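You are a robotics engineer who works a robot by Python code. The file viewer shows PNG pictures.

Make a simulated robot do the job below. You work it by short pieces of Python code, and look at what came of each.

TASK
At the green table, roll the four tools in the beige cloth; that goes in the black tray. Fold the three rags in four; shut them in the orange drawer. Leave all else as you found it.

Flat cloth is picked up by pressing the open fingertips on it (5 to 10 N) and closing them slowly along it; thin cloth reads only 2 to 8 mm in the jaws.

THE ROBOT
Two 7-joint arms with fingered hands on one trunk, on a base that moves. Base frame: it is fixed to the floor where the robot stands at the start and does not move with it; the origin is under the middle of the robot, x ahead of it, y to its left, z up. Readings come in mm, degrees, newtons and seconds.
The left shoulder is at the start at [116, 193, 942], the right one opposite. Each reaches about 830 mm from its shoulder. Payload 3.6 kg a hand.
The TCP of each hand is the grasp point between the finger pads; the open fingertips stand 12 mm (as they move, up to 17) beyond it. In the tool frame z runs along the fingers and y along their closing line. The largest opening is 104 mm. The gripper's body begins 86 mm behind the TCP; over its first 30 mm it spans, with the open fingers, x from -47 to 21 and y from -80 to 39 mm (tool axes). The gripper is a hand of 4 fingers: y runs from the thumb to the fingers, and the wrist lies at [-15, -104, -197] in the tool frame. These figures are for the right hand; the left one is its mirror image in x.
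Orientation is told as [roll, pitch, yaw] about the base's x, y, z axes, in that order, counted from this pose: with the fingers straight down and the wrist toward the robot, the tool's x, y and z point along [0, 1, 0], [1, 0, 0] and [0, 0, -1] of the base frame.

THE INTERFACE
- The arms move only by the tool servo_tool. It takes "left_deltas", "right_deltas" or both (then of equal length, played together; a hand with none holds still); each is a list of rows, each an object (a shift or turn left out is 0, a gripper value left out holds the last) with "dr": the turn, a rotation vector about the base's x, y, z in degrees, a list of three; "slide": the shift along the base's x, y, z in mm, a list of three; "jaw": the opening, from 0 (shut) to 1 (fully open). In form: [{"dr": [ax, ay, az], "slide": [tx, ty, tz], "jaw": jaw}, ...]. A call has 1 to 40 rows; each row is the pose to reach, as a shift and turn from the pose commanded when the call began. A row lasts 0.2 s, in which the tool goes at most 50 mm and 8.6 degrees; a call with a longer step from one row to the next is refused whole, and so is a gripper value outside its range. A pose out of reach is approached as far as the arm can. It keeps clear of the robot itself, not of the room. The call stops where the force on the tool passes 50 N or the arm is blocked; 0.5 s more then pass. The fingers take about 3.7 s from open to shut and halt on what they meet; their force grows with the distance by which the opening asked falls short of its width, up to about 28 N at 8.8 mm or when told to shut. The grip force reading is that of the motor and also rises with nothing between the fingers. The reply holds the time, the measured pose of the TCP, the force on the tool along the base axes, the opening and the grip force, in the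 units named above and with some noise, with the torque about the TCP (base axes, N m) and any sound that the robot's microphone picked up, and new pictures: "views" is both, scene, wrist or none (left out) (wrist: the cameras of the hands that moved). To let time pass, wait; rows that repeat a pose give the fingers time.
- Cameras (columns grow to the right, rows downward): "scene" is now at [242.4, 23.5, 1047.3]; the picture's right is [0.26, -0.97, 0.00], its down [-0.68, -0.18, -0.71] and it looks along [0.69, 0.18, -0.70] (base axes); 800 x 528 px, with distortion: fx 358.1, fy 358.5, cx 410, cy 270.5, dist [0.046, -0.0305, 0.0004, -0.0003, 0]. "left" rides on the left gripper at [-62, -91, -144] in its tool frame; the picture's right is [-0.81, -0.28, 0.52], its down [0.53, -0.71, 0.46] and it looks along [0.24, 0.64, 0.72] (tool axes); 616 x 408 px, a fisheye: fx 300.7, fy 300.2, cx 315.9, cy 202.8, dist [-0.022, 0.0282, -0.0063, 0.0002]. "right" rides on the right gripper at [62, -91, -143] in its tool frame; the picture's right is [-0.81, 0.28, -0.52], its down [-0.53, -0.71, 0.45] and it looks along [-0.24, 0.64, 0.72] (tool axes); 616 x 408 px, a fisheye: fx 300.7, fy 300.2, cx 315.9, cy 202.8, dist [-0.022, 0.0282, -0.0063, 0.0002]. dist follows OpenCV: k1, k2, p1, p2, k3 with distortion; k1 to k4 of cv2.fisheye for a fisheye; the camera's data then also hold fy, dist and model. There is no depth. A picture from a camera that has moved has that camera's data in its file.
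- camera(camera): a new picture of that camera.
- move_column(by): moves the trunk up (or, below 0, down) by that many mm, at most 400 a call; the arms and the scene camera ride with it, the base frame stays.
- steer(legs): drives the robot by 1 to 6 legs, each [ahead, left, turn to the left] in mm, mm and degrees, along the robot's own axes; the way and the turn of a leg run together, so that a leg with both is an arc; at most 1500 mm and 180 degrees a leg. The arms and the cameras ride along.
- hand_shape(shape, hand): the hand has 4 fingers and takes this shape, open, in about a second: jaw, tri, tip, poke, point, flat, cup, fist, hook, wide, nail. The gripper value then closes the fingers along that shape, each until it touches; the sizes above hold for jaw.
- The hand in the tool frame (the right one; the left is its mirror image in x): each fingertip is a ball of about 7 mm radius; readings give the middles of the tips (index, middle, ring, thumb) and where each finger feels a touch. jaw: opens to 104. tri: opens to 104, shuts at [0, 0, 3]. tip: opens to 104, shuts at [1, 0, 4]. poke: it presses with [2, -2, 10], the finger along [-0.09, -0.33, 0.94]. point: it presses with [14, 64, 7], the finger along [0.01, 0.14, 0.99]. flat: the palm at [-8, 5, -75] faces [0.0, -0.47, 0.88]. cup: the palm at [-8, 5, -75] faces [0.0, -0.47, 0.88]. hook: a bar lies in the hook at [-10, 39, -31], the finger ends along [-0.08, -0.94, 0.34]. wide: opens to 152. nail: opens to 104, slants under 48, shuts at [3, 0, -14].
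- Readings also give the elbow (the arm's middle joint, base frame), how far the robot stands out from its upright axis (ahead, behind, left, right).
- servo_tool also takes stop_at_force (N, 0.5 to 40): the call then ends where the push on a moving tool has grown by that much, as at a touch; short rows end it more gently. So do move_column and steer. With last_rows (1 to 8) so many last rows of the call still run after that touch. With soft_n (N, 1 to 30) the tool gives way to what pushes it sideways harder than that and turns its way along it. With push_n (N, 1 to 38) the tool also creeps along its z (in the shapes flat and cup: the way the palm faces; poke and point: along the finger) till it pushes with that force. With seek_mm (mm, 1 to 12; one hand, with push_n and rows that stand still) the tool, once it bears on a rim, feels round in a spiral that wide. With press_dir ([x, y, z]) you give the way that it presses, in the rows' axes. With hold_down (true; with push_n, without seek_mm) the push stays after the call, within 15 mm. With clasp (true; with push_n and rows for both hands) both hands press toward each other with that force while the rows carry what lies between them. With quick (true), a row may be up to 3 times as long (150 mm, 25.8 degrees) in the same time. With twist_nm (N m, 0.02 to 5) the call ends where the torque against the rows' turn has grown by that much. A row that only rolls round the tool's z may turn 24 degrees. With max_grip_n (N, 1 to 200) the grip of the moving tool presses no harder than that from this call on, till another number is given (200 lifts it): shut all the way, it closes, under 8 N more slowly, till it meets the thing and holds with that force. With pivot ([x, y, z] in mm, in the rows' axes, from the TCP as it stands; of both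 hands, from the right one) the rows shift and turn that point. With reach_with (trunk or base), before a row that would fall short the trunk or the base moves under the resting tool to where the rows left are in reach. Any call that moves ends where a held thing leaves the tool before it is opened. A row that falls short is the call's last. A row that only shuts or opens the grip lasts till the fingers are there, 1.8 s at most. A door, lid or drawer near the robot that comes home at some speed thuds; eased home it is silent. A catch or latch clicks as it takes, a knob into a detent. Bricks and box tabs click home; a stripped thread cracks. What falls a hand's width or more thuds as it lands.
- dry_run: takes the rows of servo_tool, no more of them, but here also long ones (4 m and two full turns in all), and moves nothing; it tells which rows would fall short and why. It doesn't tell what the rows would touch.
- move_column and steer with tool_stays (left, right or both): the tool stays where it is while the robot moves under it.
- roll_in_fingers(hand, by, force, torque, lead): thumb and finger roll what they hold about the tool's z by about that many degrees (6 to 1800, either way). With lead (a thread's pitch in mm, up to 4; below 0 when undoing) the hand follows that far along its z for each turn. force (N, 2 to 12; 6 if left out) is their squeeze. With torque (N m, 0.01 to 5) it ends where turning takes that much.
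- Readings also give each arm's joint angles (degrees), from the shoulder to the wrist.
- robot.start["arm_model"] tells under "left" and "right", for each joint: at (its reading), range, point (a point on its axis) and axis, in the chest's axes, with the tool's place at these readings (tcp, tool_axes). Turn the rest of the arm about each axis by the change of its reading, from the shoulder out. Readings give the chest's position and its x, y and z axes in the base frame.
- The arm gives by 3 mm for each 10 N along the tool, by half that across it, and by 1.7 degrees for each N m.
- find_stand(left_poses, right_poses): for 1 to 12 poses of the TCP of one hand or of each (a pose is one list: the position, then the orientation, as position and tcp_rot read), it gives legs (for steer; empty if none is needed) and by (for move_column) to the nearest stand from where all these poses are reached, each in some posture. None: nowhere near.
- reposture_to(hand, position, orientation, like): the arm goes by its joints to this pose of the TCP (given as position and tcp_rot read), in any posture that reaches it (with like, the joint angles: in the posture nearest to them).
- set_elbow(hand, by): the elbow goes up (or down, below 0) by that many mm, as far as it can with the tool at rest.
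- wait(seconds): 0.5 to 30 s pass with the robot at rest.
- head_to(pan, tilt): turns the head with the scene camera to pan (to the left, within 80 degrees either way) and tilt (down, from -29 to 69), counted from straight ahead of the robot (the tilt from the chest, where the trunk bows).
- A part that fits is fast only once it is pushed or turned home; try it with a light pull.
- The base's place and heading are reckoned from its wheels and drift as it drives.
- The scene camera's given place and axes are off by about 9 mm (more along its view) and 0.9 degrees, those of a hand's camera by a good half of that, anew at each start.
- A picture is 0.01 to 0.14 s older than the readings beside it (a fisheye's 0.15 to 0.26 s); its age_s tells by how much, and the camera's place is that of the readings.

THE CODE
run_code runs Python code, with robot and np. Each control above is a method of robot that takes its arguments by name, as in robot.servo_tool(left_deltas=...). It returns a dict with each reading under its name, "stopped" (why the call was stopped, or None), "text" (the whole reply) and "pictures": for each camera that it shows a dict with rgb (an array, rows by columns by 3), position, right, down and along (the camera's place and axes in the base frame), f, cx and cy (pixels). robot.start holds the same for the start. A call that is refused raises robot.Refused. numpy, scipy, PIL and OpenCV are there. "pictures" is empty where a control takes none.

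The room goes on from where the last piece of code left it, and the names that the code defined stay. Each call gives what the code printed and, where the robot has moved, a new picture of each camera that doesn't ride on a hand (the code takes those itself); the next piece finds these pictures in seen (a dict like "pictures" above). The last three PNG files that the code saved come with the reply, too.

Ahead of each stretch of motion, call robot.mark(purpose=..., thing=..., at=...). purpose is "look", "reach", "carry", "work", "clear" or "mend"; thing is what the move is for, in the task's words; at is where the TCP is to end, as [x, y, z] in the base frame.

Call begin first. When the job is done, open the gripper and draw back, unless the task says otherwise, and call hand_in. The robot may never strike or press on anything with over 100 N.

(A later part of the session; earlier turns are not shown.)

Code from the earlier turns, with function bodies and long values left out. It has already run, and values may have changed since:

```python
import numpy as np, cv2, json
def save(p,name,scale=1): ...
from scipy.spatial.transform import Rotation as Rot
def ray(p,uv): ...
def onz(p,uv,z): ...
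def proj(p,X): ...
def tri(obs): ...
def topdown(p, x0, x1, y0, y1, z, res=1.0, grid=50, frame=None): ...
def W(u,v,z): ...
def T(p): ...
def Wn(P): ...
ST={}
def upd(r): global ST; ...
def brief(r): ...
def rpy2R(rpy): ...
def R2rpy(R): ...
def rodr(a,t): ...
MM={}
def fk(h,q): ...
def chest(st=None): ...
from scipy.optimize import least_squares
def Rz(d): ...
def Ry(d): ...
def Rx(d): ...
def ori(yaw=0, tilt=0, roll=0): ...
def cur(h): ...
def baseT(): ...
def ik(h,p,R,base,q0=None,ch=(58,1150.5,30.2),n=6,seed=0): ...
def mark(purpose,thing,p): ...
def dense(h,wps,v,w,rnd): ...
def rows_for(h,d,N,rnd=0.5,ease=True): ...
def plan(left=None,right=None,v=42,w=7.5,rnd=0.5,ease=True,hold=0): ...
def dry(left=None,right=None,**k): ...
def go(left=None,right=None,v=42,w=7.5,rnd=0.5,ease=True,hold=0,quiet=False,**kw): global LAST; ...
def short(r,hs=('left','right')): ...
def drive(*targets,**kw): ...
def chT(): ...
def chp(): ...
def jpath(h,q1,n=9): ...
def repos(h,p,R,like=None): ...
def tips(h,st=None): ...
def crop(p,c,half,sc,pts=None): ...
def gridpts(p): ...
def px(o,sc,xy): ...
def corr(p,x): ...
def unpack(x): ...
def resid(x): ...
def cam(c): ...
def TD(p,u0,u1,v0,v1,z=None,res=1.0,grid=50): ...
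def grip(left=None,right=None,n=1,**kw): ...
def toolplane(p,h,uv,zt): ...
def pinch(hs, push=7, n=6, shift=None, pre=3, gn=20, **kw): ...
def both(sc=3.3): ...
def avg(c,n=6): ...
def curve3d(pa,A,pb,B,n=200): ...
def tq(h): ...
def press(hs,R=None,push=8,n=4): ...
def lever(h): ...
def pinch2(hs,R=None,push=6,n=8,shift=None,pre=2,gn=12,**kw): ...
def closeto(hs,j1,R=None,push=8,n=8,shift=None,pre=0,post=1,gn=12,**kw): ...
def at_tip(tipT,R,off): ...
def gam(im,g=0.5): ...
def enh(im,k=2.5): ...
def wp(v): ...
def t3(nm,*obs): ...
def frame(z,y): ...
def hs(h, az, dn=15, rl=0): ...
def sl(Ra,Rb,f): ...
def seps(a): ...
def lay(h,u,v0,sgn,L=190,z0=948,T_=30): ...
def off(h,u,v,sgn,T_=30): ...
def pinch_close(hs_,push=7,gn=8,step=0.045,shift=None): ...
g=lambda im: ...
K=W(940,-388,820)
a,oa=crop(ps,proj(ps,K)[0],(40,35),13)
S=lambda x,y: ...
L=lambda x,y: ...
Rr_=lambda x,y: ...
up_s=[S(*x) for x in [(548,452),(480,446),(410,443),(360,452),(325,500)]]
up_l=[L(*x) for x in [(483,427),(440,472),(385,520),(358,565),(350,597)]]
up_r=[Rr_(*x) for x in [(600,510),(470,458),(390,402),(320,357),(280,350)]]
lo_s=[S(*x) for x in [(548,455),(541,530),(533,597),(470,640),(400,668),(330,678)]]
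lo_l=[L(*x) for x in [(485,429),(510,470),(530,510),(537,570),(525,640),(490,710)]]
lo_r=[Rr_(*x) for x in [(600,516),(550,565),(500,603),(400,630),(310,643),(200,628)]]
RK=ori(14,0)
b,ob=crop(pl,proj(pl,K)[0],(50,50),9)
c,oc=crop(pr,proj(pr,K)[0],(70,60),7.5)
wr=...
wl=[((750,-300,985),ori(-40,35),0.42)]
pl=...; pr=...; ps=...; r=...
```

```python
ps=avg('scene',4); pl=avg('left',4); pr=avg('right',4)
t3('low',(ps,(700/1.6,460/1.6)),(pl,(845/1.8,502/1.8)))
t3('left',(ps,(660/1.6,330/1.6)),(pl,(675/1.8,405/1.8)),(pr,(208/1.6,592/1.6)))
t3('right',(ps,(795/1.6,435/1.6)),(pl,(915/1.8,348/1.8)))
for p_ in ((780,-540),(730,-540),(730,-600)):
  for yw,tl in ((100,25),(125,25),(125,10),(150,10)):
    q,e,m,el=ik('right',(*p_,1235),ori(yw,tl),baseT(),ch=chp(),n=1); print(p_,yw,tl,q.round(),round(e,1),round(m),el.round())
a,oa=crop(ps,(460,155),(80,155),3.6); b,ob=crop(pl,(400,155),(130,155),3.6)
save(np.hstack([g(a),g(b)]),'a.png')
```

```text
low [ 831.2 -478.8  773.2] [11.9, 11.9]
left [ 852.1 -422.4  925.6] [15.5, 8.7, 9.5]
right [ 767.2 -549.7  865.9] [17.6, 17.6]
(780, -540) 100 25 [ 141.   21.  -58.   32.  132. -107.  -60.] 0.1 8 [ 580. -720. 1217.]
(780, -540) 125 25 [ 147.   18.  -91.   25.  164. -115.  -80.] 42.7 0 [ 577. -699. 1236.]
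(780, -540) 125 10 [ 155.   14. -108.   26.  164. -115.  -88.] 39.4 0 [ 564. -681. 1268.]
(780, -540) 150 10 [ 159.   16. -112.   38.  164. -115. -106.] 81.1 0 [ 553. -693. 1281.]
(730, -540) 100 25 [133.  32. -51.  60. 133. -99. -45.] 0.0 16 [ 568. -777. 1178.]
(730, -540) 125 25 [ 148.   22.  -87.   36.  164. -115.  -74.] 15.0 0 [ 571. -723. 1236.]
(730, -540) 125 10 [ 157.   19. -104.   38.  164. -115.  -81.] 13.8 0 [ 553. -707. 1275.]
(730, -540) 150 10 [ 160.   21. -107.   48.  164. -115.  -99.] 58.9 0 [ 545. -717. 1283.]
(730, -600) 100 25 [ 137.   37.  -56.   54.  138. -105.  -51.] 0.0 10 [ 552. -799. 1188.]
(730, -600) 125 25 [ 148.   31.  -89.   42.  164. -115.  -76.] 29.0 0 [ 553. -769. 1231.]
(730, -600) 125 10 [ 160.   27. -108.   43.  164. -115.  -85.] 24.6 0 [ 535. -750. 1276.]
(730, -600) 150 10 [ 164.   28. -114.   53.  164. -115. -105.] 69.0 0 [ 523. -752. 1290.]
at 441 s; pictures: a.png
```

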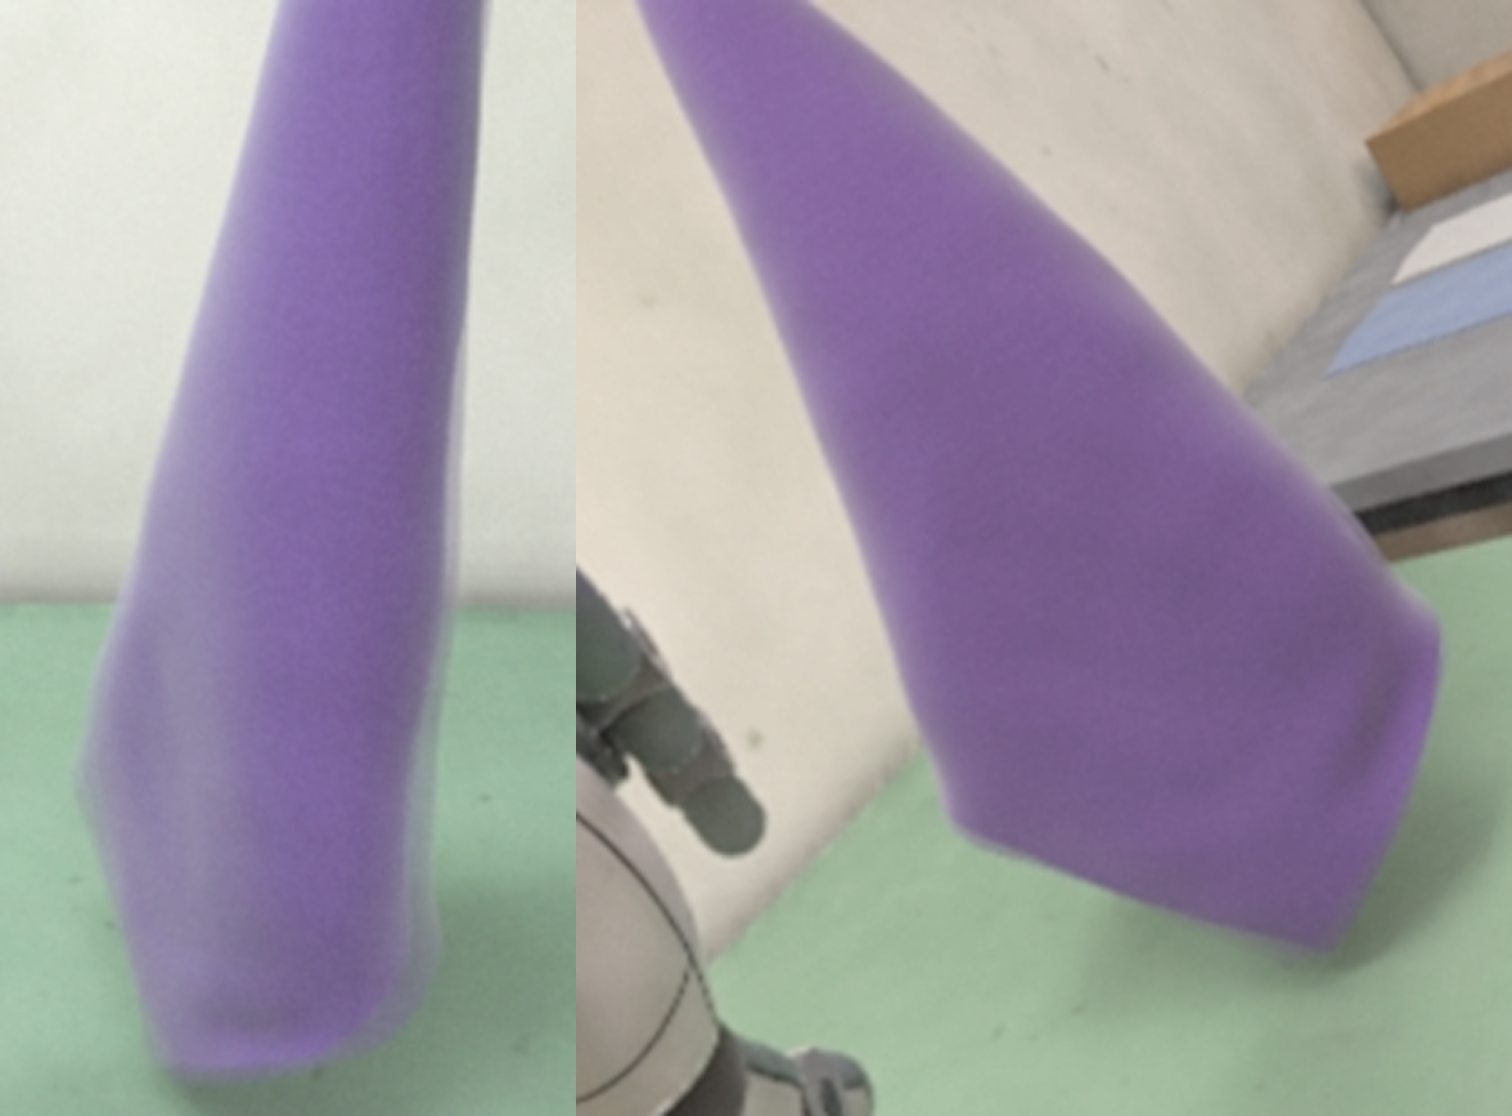

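```python
q0=np.array(ST['right_joint angles'],float)
p0,B0,pts,ax=fk('right',q0)
q1=q0.copy(); q1[6]+=10; p1,B1,_,_=fk('right',q1)
a7=Rot.from_matrix(B0.T@B1).as_rotvec(); a7/=np.linalg.norm(a7); print('axis in tool',a7.round(3),'tcp move',(B0.T@(p1-p0)).round(1))
pR,RR=cur('right'); print('axis now',(RR@a7).round(2))
def about(R,deg): return R@Rot.from_rotvec(a7*np.radians(deg)).as_matrix()
for p_ in ((830,-540),(780,-560)):
 for yw,tl in ((35,0),(35,10),(45,5)):
  for d in (100,125,145):
    R=about(ori(yw,tl),d); q,e,m,el=ik('right',(*p_,1235),R,baseT(),q0=np.r_[q0[:6],min(165,q0[6]+d)],ch=chp(),n=1)
    print(p_,yw,tl,d,q.round(),round(e,1),round(m),'z',R[:,2].round(2),'y',R[:,1].round(2))
```

```text
axis in tool [-0.   0.6  0.8] tcp move [ 5.9  2.5 -1.9]
axis now [ 0.86  0.35 -0.36]
(830, -540) 35 0 100 [144.  35. -68.  73.  94. -91. 108.] 0.0 24 z [ 0.12  0.81 -0.57] y [ 0.66 -0.5  -0.56]
(830, -540) 35 0 125 [144.  38. -69.  79.  95. -90. 136.] 0.0 25 z [ 0.34  0.84 -0.43] y [ 0.37 -0.54 -0.76]
(830, -540) 35 0 145 [145.  39. -70.  82.  96. -89. 159.] 0.0 13 z [ 0.52  0.78 -0.34] y [ 0.13 -0.47 -0.87]
(830, -540) 35 10 100 [137.  41. -60.  84.  89. -84. 111.] 0.0 31 z [ 0.2   0.86 -0.47] y [ 0.73 -0.45 -0.51]
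(830, -540) 35 10 125 [136.  43. -60.  89.  88. -83. 140.] 0.0 32 z [ 0.39  0.87 -0.29] y [ 0.48 -0.46 -0.75]
(830, -540) 35 10 145 [134.  42. -58.  93.  87. -84. 162.] 0.0 10 z [ 0.56  0.81 -0.18] y [ 0.26 -0.38 -0.89]
(830, -540) 45 5 100 [140.  37. -64.  72.  97. -87.  96.] 0.0 28 z [ 0.01  0.85 -0.52] y [ 0.77 -0.34 -0.54]
(830, -540) 45 5 125 [140.  40. -64.  78.  98. -86. 124.] 0.0 29 z [ 0.21  0.91 -0.36] y [ 0.51 -0.42 -0.75]
(830, -540) 45 5 145 [140.  41. -66.  82.  99. -85. 147.] 0.0 25 z [ 0.39  0.88 -0.26] y [ 0.26 -0.38 -0.88]
(780, -560) 35 0 100 [145.  44. -67.  86.  98. -93. 113.] 0.0 22 z [ 0.12  0.81 -0.57] y [ 0.66 -0.5  -0.56]
(780, -560) 35 0 125 [145.  46. -67.  91.  99. -92. 141.] 0.0 23 z [ 0.34  0.84 -0.43] y [ 0.37 -0.54 -0.76]
(780, -560) 35 0 145 [147.  47. -70.  94. 100. -90. 164.] 0.0 8 z [ 0.52  0.78 -0.34] y [ 0.13 -0.47 -0.87]
(780, -560) 35 10 100 [137.  49. -59.  96.  93. -85. 116.] 0.0 30 z [ 0.2   0.86 -0.47] y [ 0.73 -0.45 -0.51]
(780, -560) 35 10 125 [137.  51. -60. 100.  93. -84. 144.] 0.0 28 z [ 0.39  0.87 -0.29] y [ 0.48 -0.46 -0.75]
(780, -560) 35 10 145 [139.  52. -62. 103.  94. -83. 167.] 0.0 5 z [ 0.56  0.81 -0.18] y [ 0.26 -0.38 -0.89]
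(780, -560) 45 5 100 [140.  46. -63.  85. 101. -89. 102.] 0.0 26 z [ 0.01  0.85 -0.52] y [ 0.77 -0.34 -0.54]
(780, -560) 45 5 125 [140.  48. -63.  90. 102. -88. 129.] 0.0 27 z [ 0.21  0.91 -0.36] y [ 0.51 -0.42 -0.75]
(780, -560) 45 5 145 [142.  50. -65.  94. 103. -86. 152.] 0.0 20 z [ 0.39  0.88 -0.26] y [ 0.26 -0.38 -0.88]
at 441 s; pictures: none, as the robot has not moved
```

```python
mark('work','turn the purple rag to bring its second corner forward',(810,-545,1235))
wr=[((830-20*f,-500-45*f,1235),about(sl(RR,ori(35,0),min(1,f*1.5)),132*f),None) for f in (0.2,0.4,0.6,0.8,1.0)]
r=dry(right=wr)
if 'short' not in r['text']:
    r=go(right=wr,hold=4)
    ps=cam('scene'); pl=cam('left'); pr=cam('right')
    save(ps,'a.png',1.6); save(pl,'b.png',1.8); save(pr,'c.png',1.6)
```

```text
rows 19 every row is in reach
right fingertips at the last pose, as now bent (base frame): [[953.0, -224.0, 1232.0], [935.0, -280.0, 1257.0], [920.0, -288.0, 1253.0], [945.0, -219.0, 1240.0]]
t445.8 right p[ 810.6 -544.4 1235.1] rpy[ 48.4  52.9 -61.6] F[0.5 0.2 0.7] w0.0 g8.0 q[ 135   37  -52   86   86 -101  147]
   | right joints allow a turn about the tool's z of: [50.0, -110.0]
at 448 s; pictures: scene, a.png, b.png, c.png
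```

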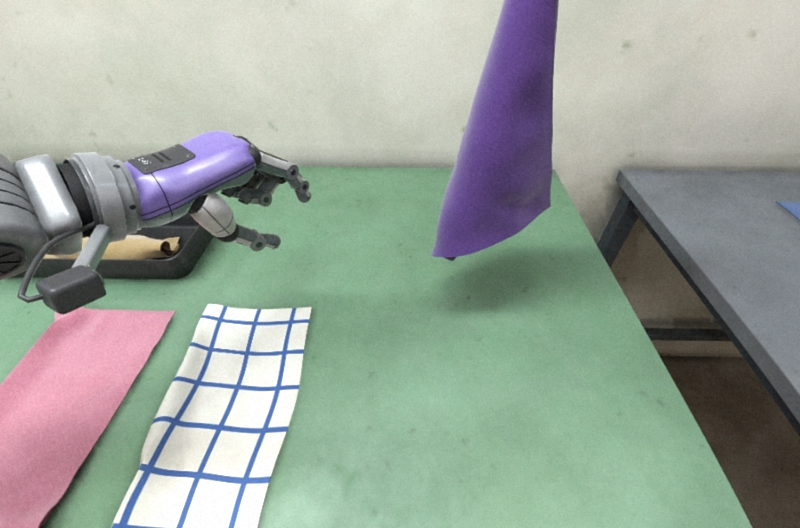

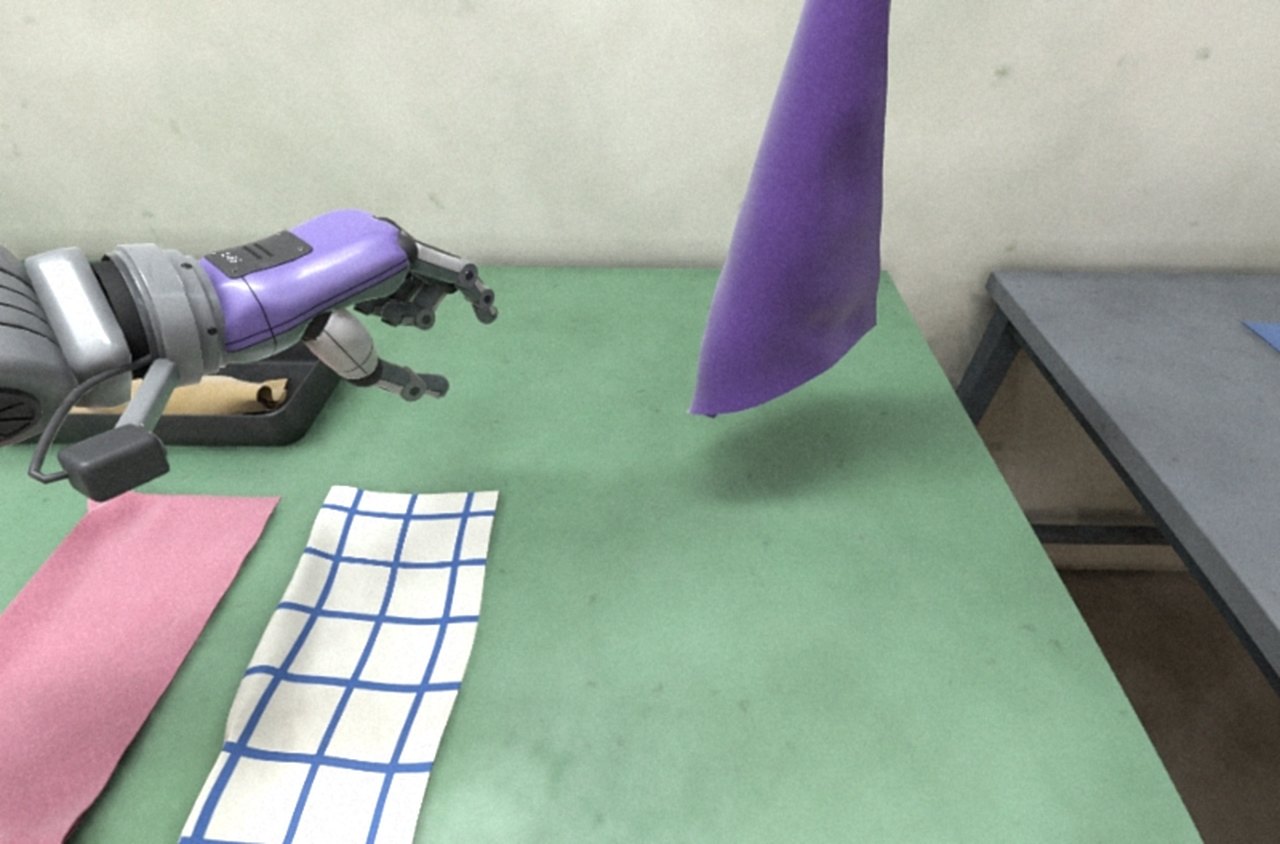

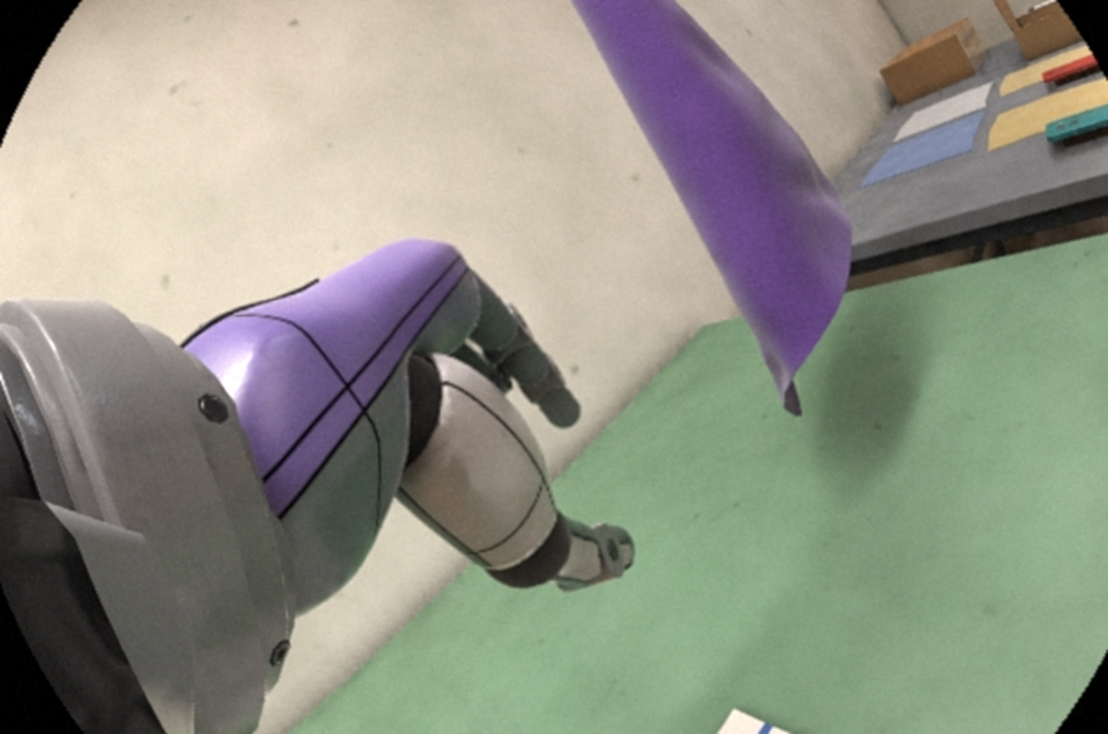

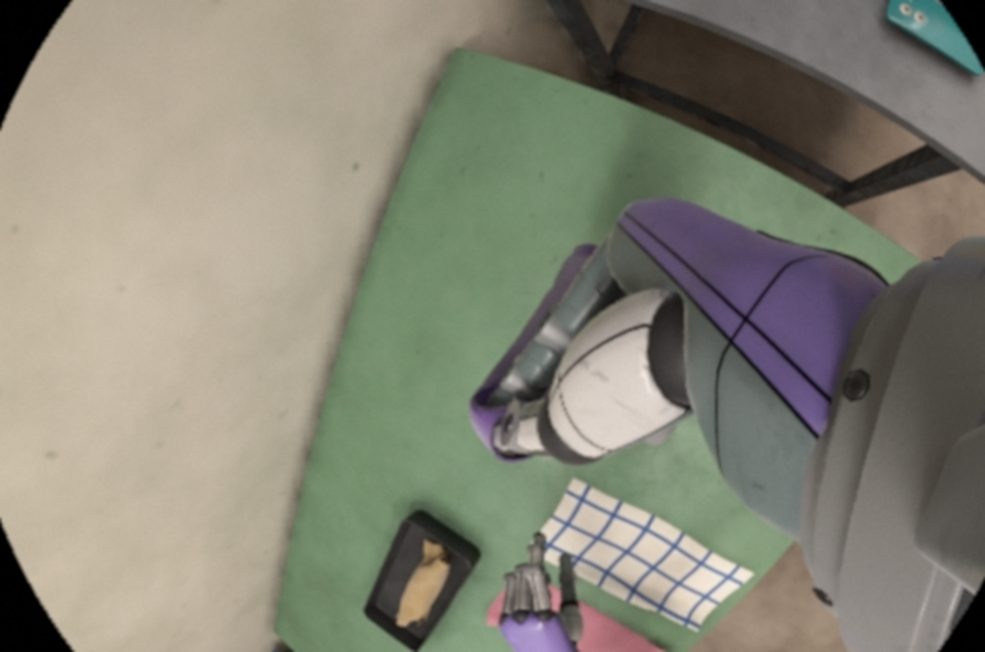

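```python
ps=cam('scene'); pl=cam('left')
a,oa=crop(ps,(495,140),(80,140),4); b,ob=crop(pl,(400,120),(100,120),4.667)
save(np.hstack([g(a),g(b)[:1120]]),'a.png')
def foldb(R):
    f=0.4*R[:,0]+0.9*R[:,2]-0.75*R[:,1]; return np.degrees(np.arctan2(f[1],f[0])),np.hypot(f[0],f[1]),(0.4*R[:,0]+0.9*R[:,2])[2]
pR,RR=cur('right'); print(foldb(RR),foldb(ori(22,32)))
c_,Rc=chT(); q0=np.array(ST['right_joint angles'],float); lo,hi=MM['right']['rng'].T
def solve(P,target,qs):
    def f(q):
        p,B,pts,_=fk('right',q); p=c_+Rc@p; R=Rc@B; bb,mag,ez=foldb(R)
        return np.r_[(p-P)*[0.3,0.3,1],((bb-target+180)%360-180)*2,30*max(0,ez+0.1)*3,30*max(0,0.5-mag)*3,0.05*(q-qs),8*((q-(lo+hi)/2)/((hi-lo)/2))**10]
    o=least_squares(f,qs,bounds=(lo,hi)); q=o.x; p,B,pts,_=fk('right',q); return q,c_+Rc@p,Rc@B,c_+Rc@pts[3]
for P in ((870,-520,1235),(900,-560,1235)):
  for tg in (30,10,-10):
    q,p,R,el=solve(np.array(P,float),tg,q0); print(tg,q.round(),p.round(),np.round(foldb(R),2),'z',R[:,2].round(2),el.round())
for tg in (-90,-70):
    q,p,R,el=solve(np.array((800,-580,1235.)),tg,np.array([135,37,-52,86,86,-95,-90.])); print(tg,q.round(),p.round(),np.round(foldb(R),2),'z',R[:,2].round(2),el.round())
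```

```text
(np.float64(64.73782698440506), np.float64(1.165171144028613), np.float64(-0.18000592270702095)) (np.float64(133.6912694748997), np.float64(0.43048297217533943), np.float64(-0.7632432865407834))
30 [134.  31. -63.  50. 128. -88. 156.] [ 871. -520. 1235.] [30.14  1.09 -0.1 ] z [0.38 0.92 0.06] [ 572. -766. 1179.]
10 [ 159.  -11. -115.   15.  102. -110.  163.] [ 876. -521. 1235.] [10.42  1.24 -0.44] z [ 0.72  0.03 -0.7 ] [ 550. -542. 1276.]
-10 [ 151.  -19.   46.   16.  -55. -114.  172.] [ 882. -526. 1235.] [-8.84  1.23 -0.46] z [ 0.79 -0.01 -0.61] [ 556. -543. 1268.]
30 [135.  29. -55.  45. 111. -91. 152.] [ 900. -560. 1235.] [30.08  1.06 -0.1 ] z [ 0.47  0.88 -0.01] [ 574. -759. 1183.]
10 [ 155.   -7.  -99.   14.   81. -107.  159.] [ 903. -561. 1235.] [10.28  1.24 -0.39] z [ 0.76  0.01 -0.65] [ 560. -558. 1269.]
-10 [ 147.  -15.   11.   15.  -32. -111.  171.] [ 906. -565. 1235.] [-9.06  1.22 -0.33] z [ 0.83 -0.14 -0.54] [ 564. -549. 1257.]
-90 [136.  37. -50.  72. 104. -90. -49.] [ 800. -580. 1235.] [-89.99   0.6   -0.97] z [ 0.44  0.1  -0.89] [ 551. -798. 1187.]
-70 [139.  38. -55.  83.  93. -91. -59.] [ 800. -580. 1235.] [-69.98   0.98  -0.92] z [ 0.68 -0.13 -0.72] [ 546. -799. 1199.]
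at 452 s; pictures: a.png
```

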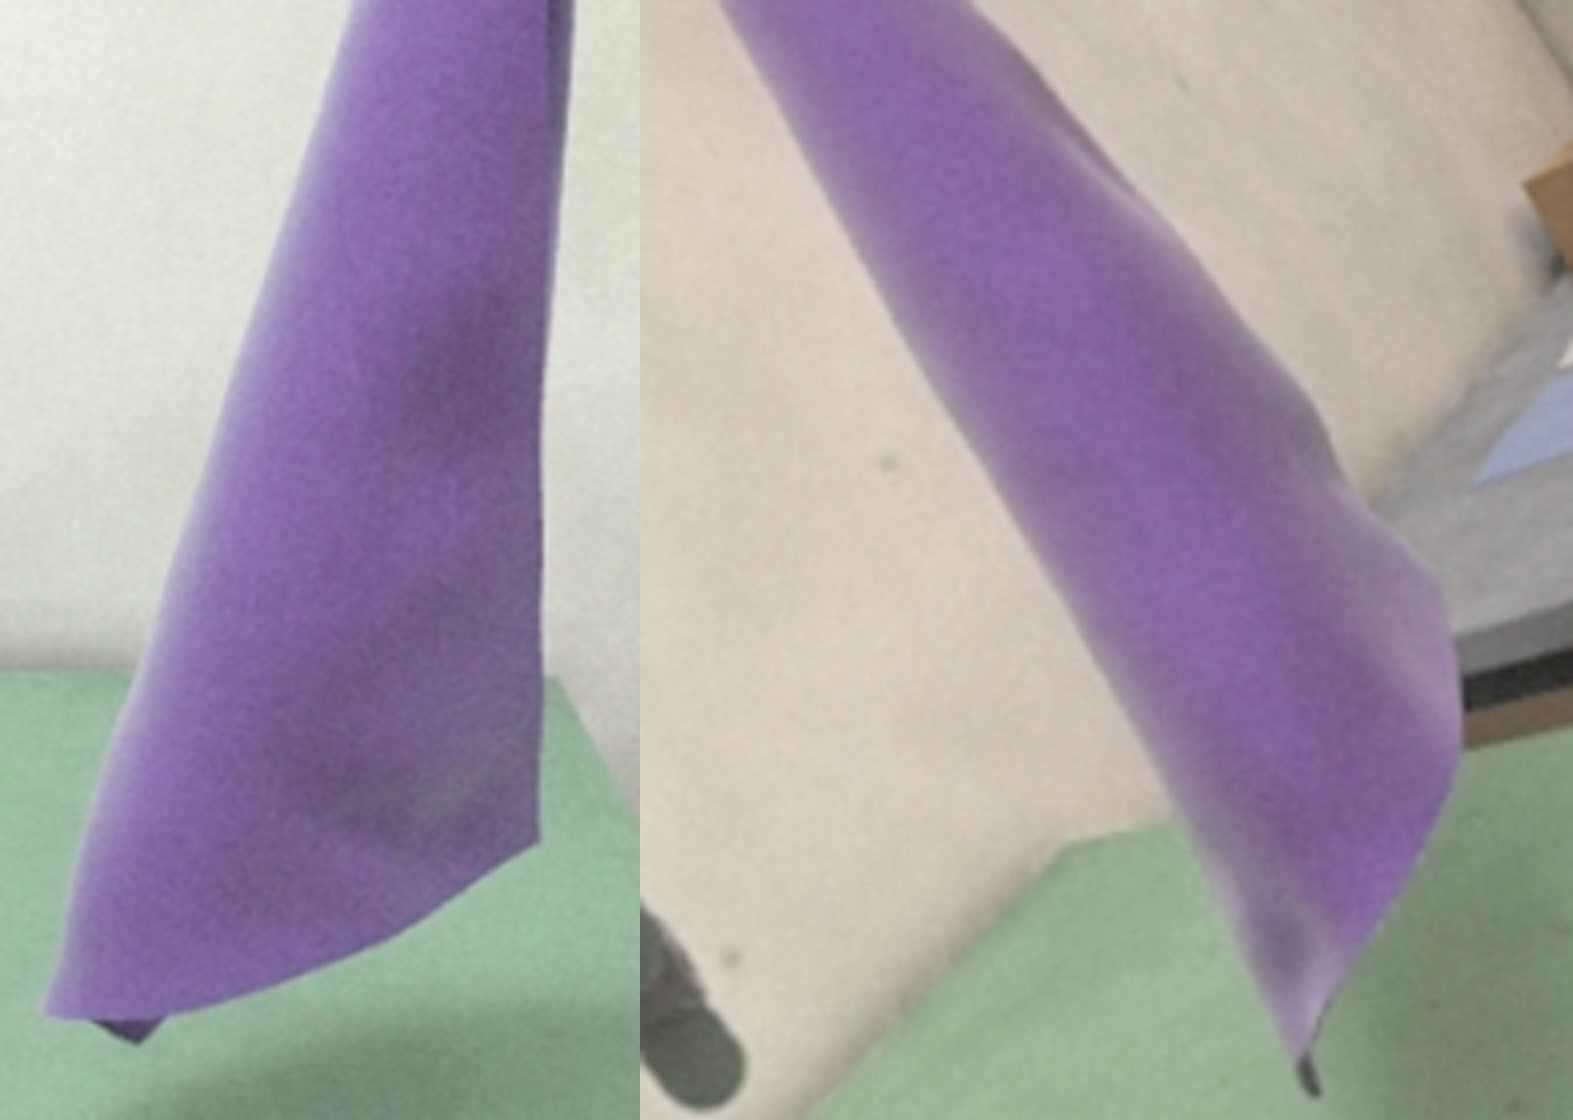

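```python
P1=np.array((800,-570,1240.))
q1,p,R1,el=solve(P1,-68,np.array([135,37,-52,86,86,-95,-60.])); print(q1.round(),np.round(foldb(R1),2))
wr=[]
for f in np.linspace(0,1,8)[1:]:
    p_,B,_,_=fk('right',q0+(q1-q0)*f); wr.append((pR+(P1-pR)*f,Rc@B,None)); print(np.round(foldb(Rc@B),1))
r=dry(right=wr,w=8)
if 'short' not in r['text']:
    r=go(right=wr,hold=4,w=8)
    ps=cam('scene'); pl=cam('left')
    save(ps,'a.png',1.6); save(pl,'b.png',1.8)
```

```text
[136.  38. -51.  88.  90. -88. -54.] [-68.     0.94  -0.91]
[91.8  1.2 -0.2]
[114.9   1.2  -0.4]
[136.6   1.1  -0.6]
[162.    0.9  -0.8]
[-158.1    0.7   -0.9]
[-104.2    0.7   -1. ]
[-68.    0.9  -0.9]
rows 27 right hand would fall short: row 24, 25, 26, 27 (row 24: joint 1, 7 at its end (1 is at the shoulder); short by 1.0 mm and 142.0 degrees; another posture of the arm reaches the last pose; with reach_with the robot looks for a place from which the rows are in reach)
right fingertips at the last pose, as now bent (base frame): [[950.0, -251.0, 1236.0], [914.0, -262.0, 1288.0], [919.0, -259.0, 1304.0], [955.0, -258.0, 1242.0]]
at 453 s; pictures: scene
```

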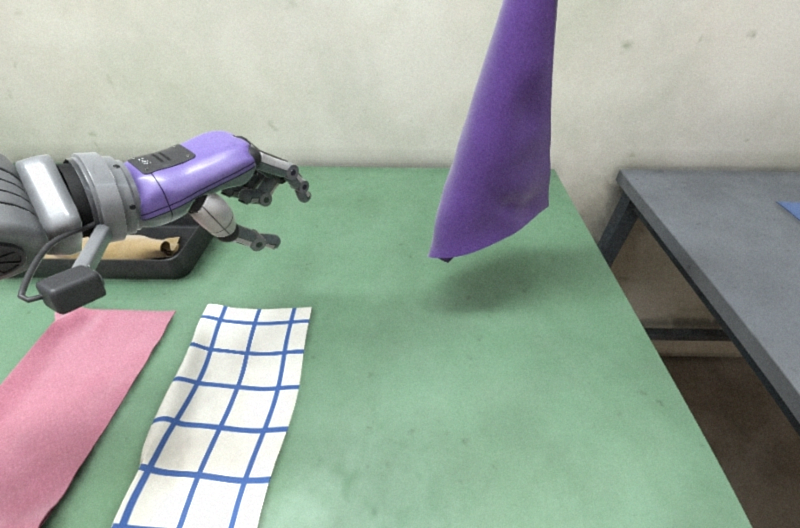

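```python
_plan=plan
def plan(*a_,**k_):
    a=_plan(*a_,**k_)
    for rows in a.values():
        prev=np.zeros(3)
        for row in rows:
            v_=np.array(row['dr']); n_=np.linalg.norm(v_)
            if n_>90:
                alt=v_*(1-360/n_)
                if np.linalg.norm(alt-prev)<np.linalg.norm(v_-prev): v_=alt
            row['dr']=[float(x) for x in v_]; prev=v_
    return a
r=dry(right=wr,w=8)
if 'short' not in r['text']:
    r=go(right=wr,hold=4,w=8)
    ps=cam('scene'); pl=cam('left')
    save(ps,'a.png',1.6); save(pl,'b.png',1.8)
```

```text
rows 27 every row is in reach
right fingertips at the last pose, as now bent (base frame): [[950.0, -251.0, 1236.0], [914.0, -262.0, 1288.0], [919.0, -259.0, 1304.0], [955.0, -258.0, 1242.0]]
t459.4 right p[ 800.3 -570.3 1239.8] rpy[-45.9   8.2  88.8] F[ 0.3  1.2 -0.2] w0.0 g8.5 q[136  38 -50  88  89 -89 -54]
   | right joints allow a turn about the tool's z of: [120.0, -130.0]
at 461 s; pictures: scene, a.png, b.png
```

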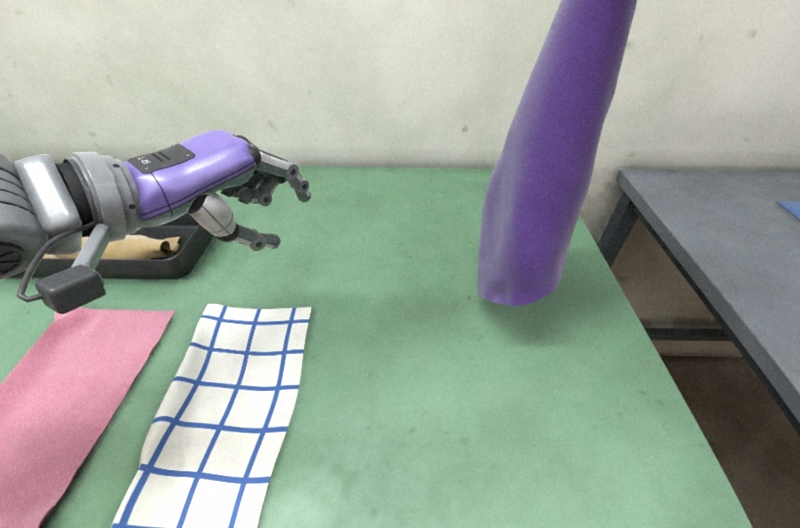

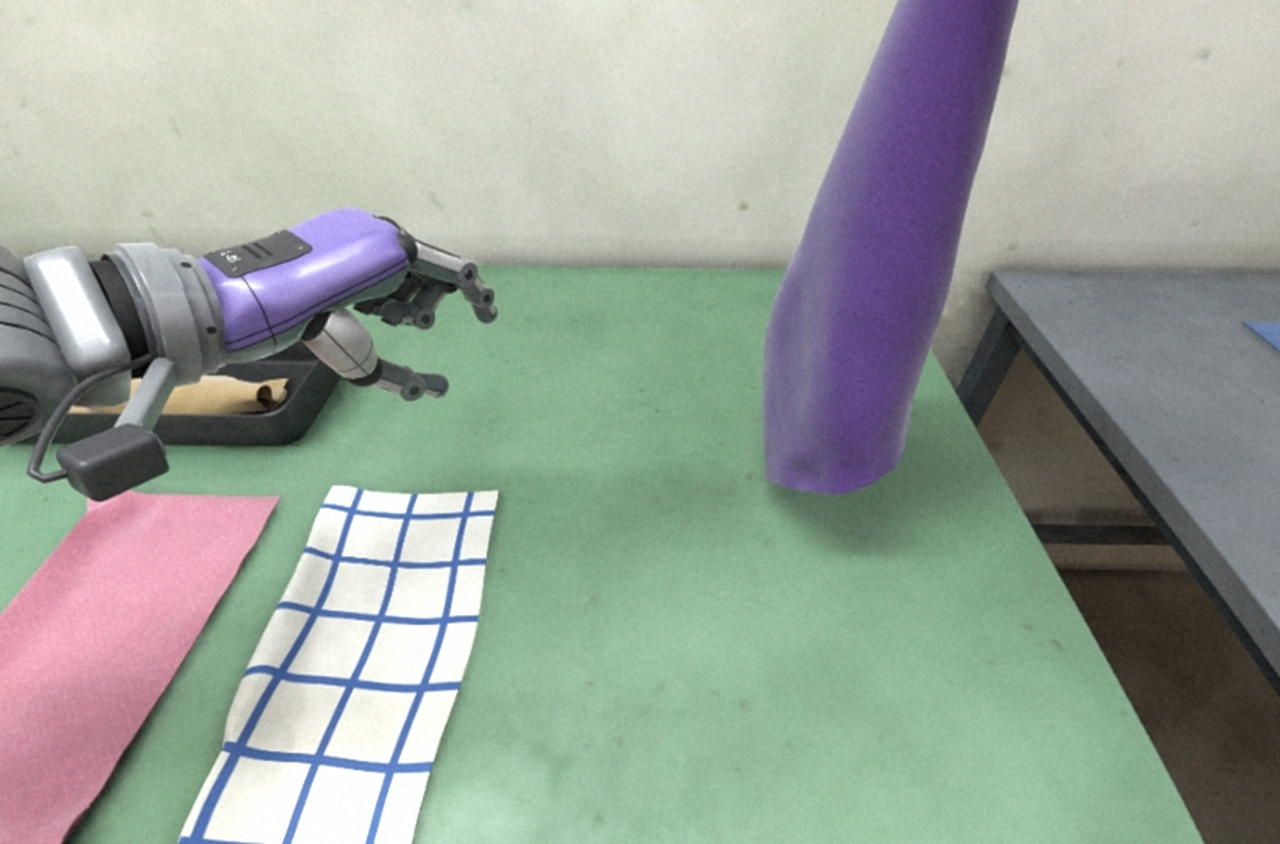

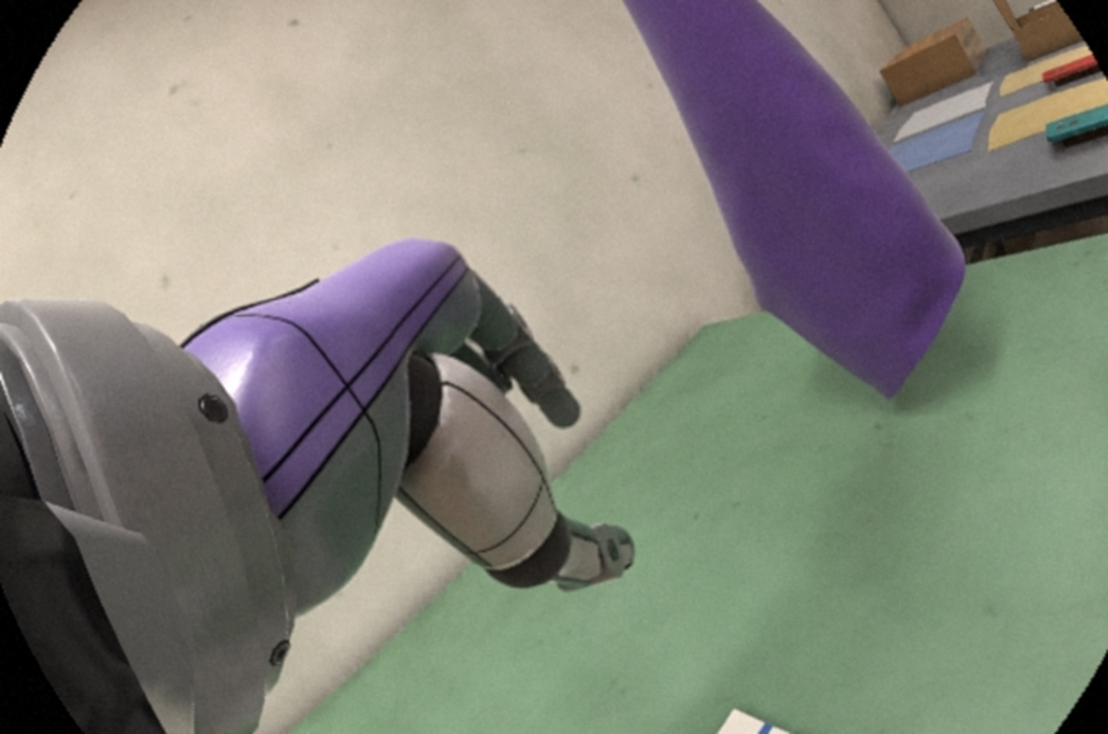

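```python
pr=cam('right'); ps=cam('scene'); pl=cam('left')
save(g(pr['rgb']),'c.png',1.8)
save(np.hstack([g(crop(ps,(555,155),(100,155),3.6)[0]),g(crop(pl,(440,155),(110,155),3.6)[0])]),'a.png')
```

```text
at 465 s; pictures: c.png, a.png
```

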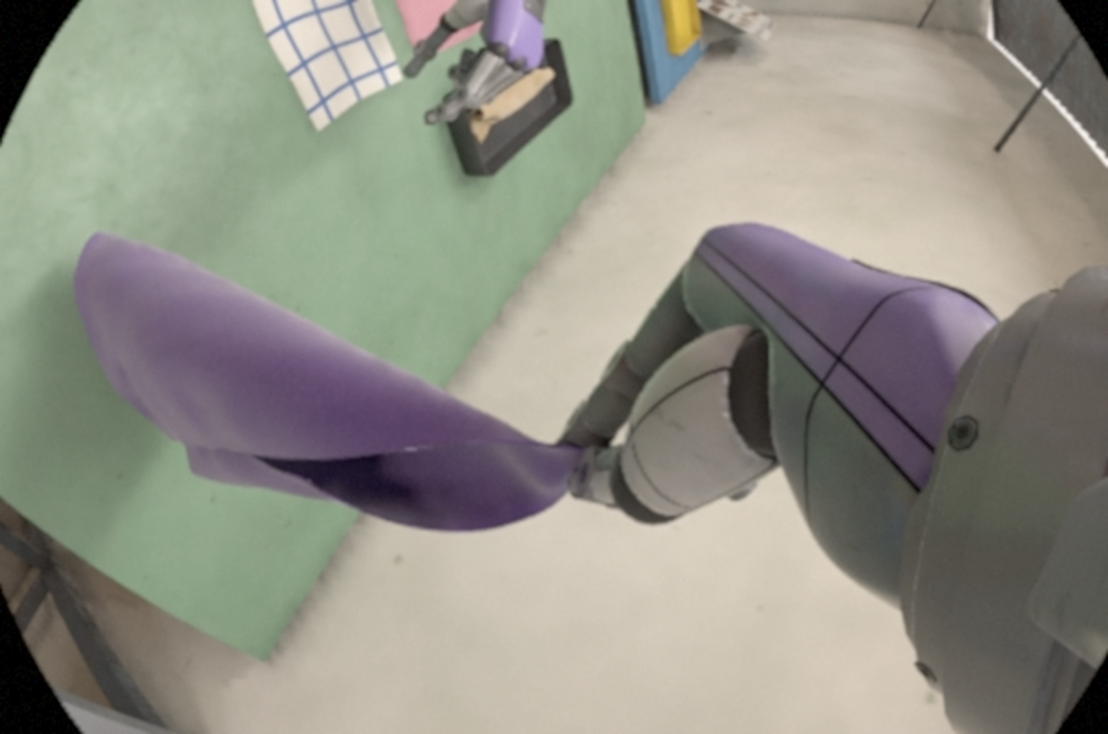

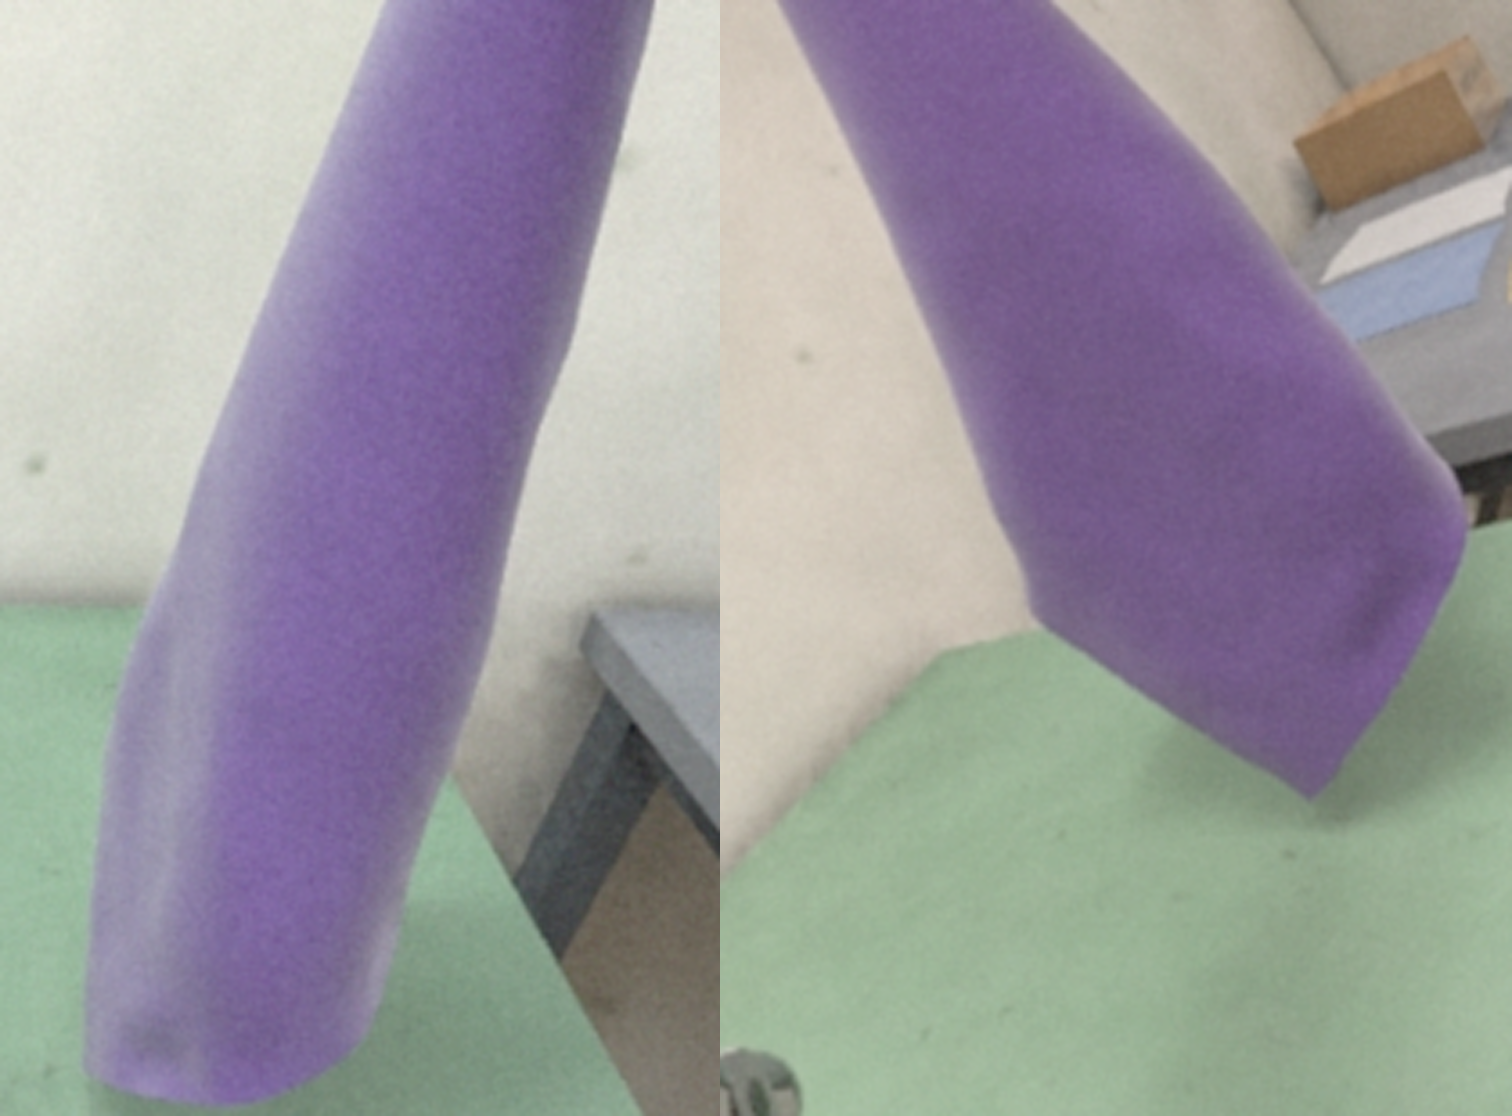

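```python
uvL=(330+(1310-720)/3.6-.5,800/3.6-.5)
print('if on the table:',T(onz(pl,uvL,802)[0]).round(1))
for z_ in (802,815,830,850):
    X=onz(pl,uvL,z_)[0]; print(z_,T(X).round(),proj(ps,X).round(),proj(pr,X).round()*1.8)
print((455+90/3.6,1070/3.6))
```

```text
if on the table: [ 801.5 -556.3  802. ]
802 [ 801. -556.  802.] [[489. 297.]] [[138.6 313.2]]
815 [ 791. -540.  815.] [[480. 297.]] [[147.6 293.4]]
830 [ 778. -522.  830.] [[470. 296.]] [[160.2 268.2]]
850 [ 761. -497.  850.] [[455. 295.]] [[178.2 235.8]]
(480.0, 297.22222222222223)
at 465 s; pictures: none, as the robot has not moved
```

```python
pR,RR=cur('right')
r=go(right=[((800,-560,1290),RR,None,20)],hold=6)
ps=cam('scene'); pl=cam('left'); pr=cam('right')
save(g(ps['rgb']),'a.png',1.5); save(g(pl['rgb']),'b.png',1.7); save(g(pr['rgb']),'c.png',1.5)
```

```text
t470.2 right p[ 799.6 -560.1 1290.3] rpy[-45.9   8.2  88.8] F[ 0.1  1.1 -0.3] w0.0 g7.7 q[143  32 -50  78  89 -93 -56]
   | right joints allow a turn about the tool's z of: [170.0, -80.0]
at 473 s; pictures: scene, a.png, b.png, c.png
```

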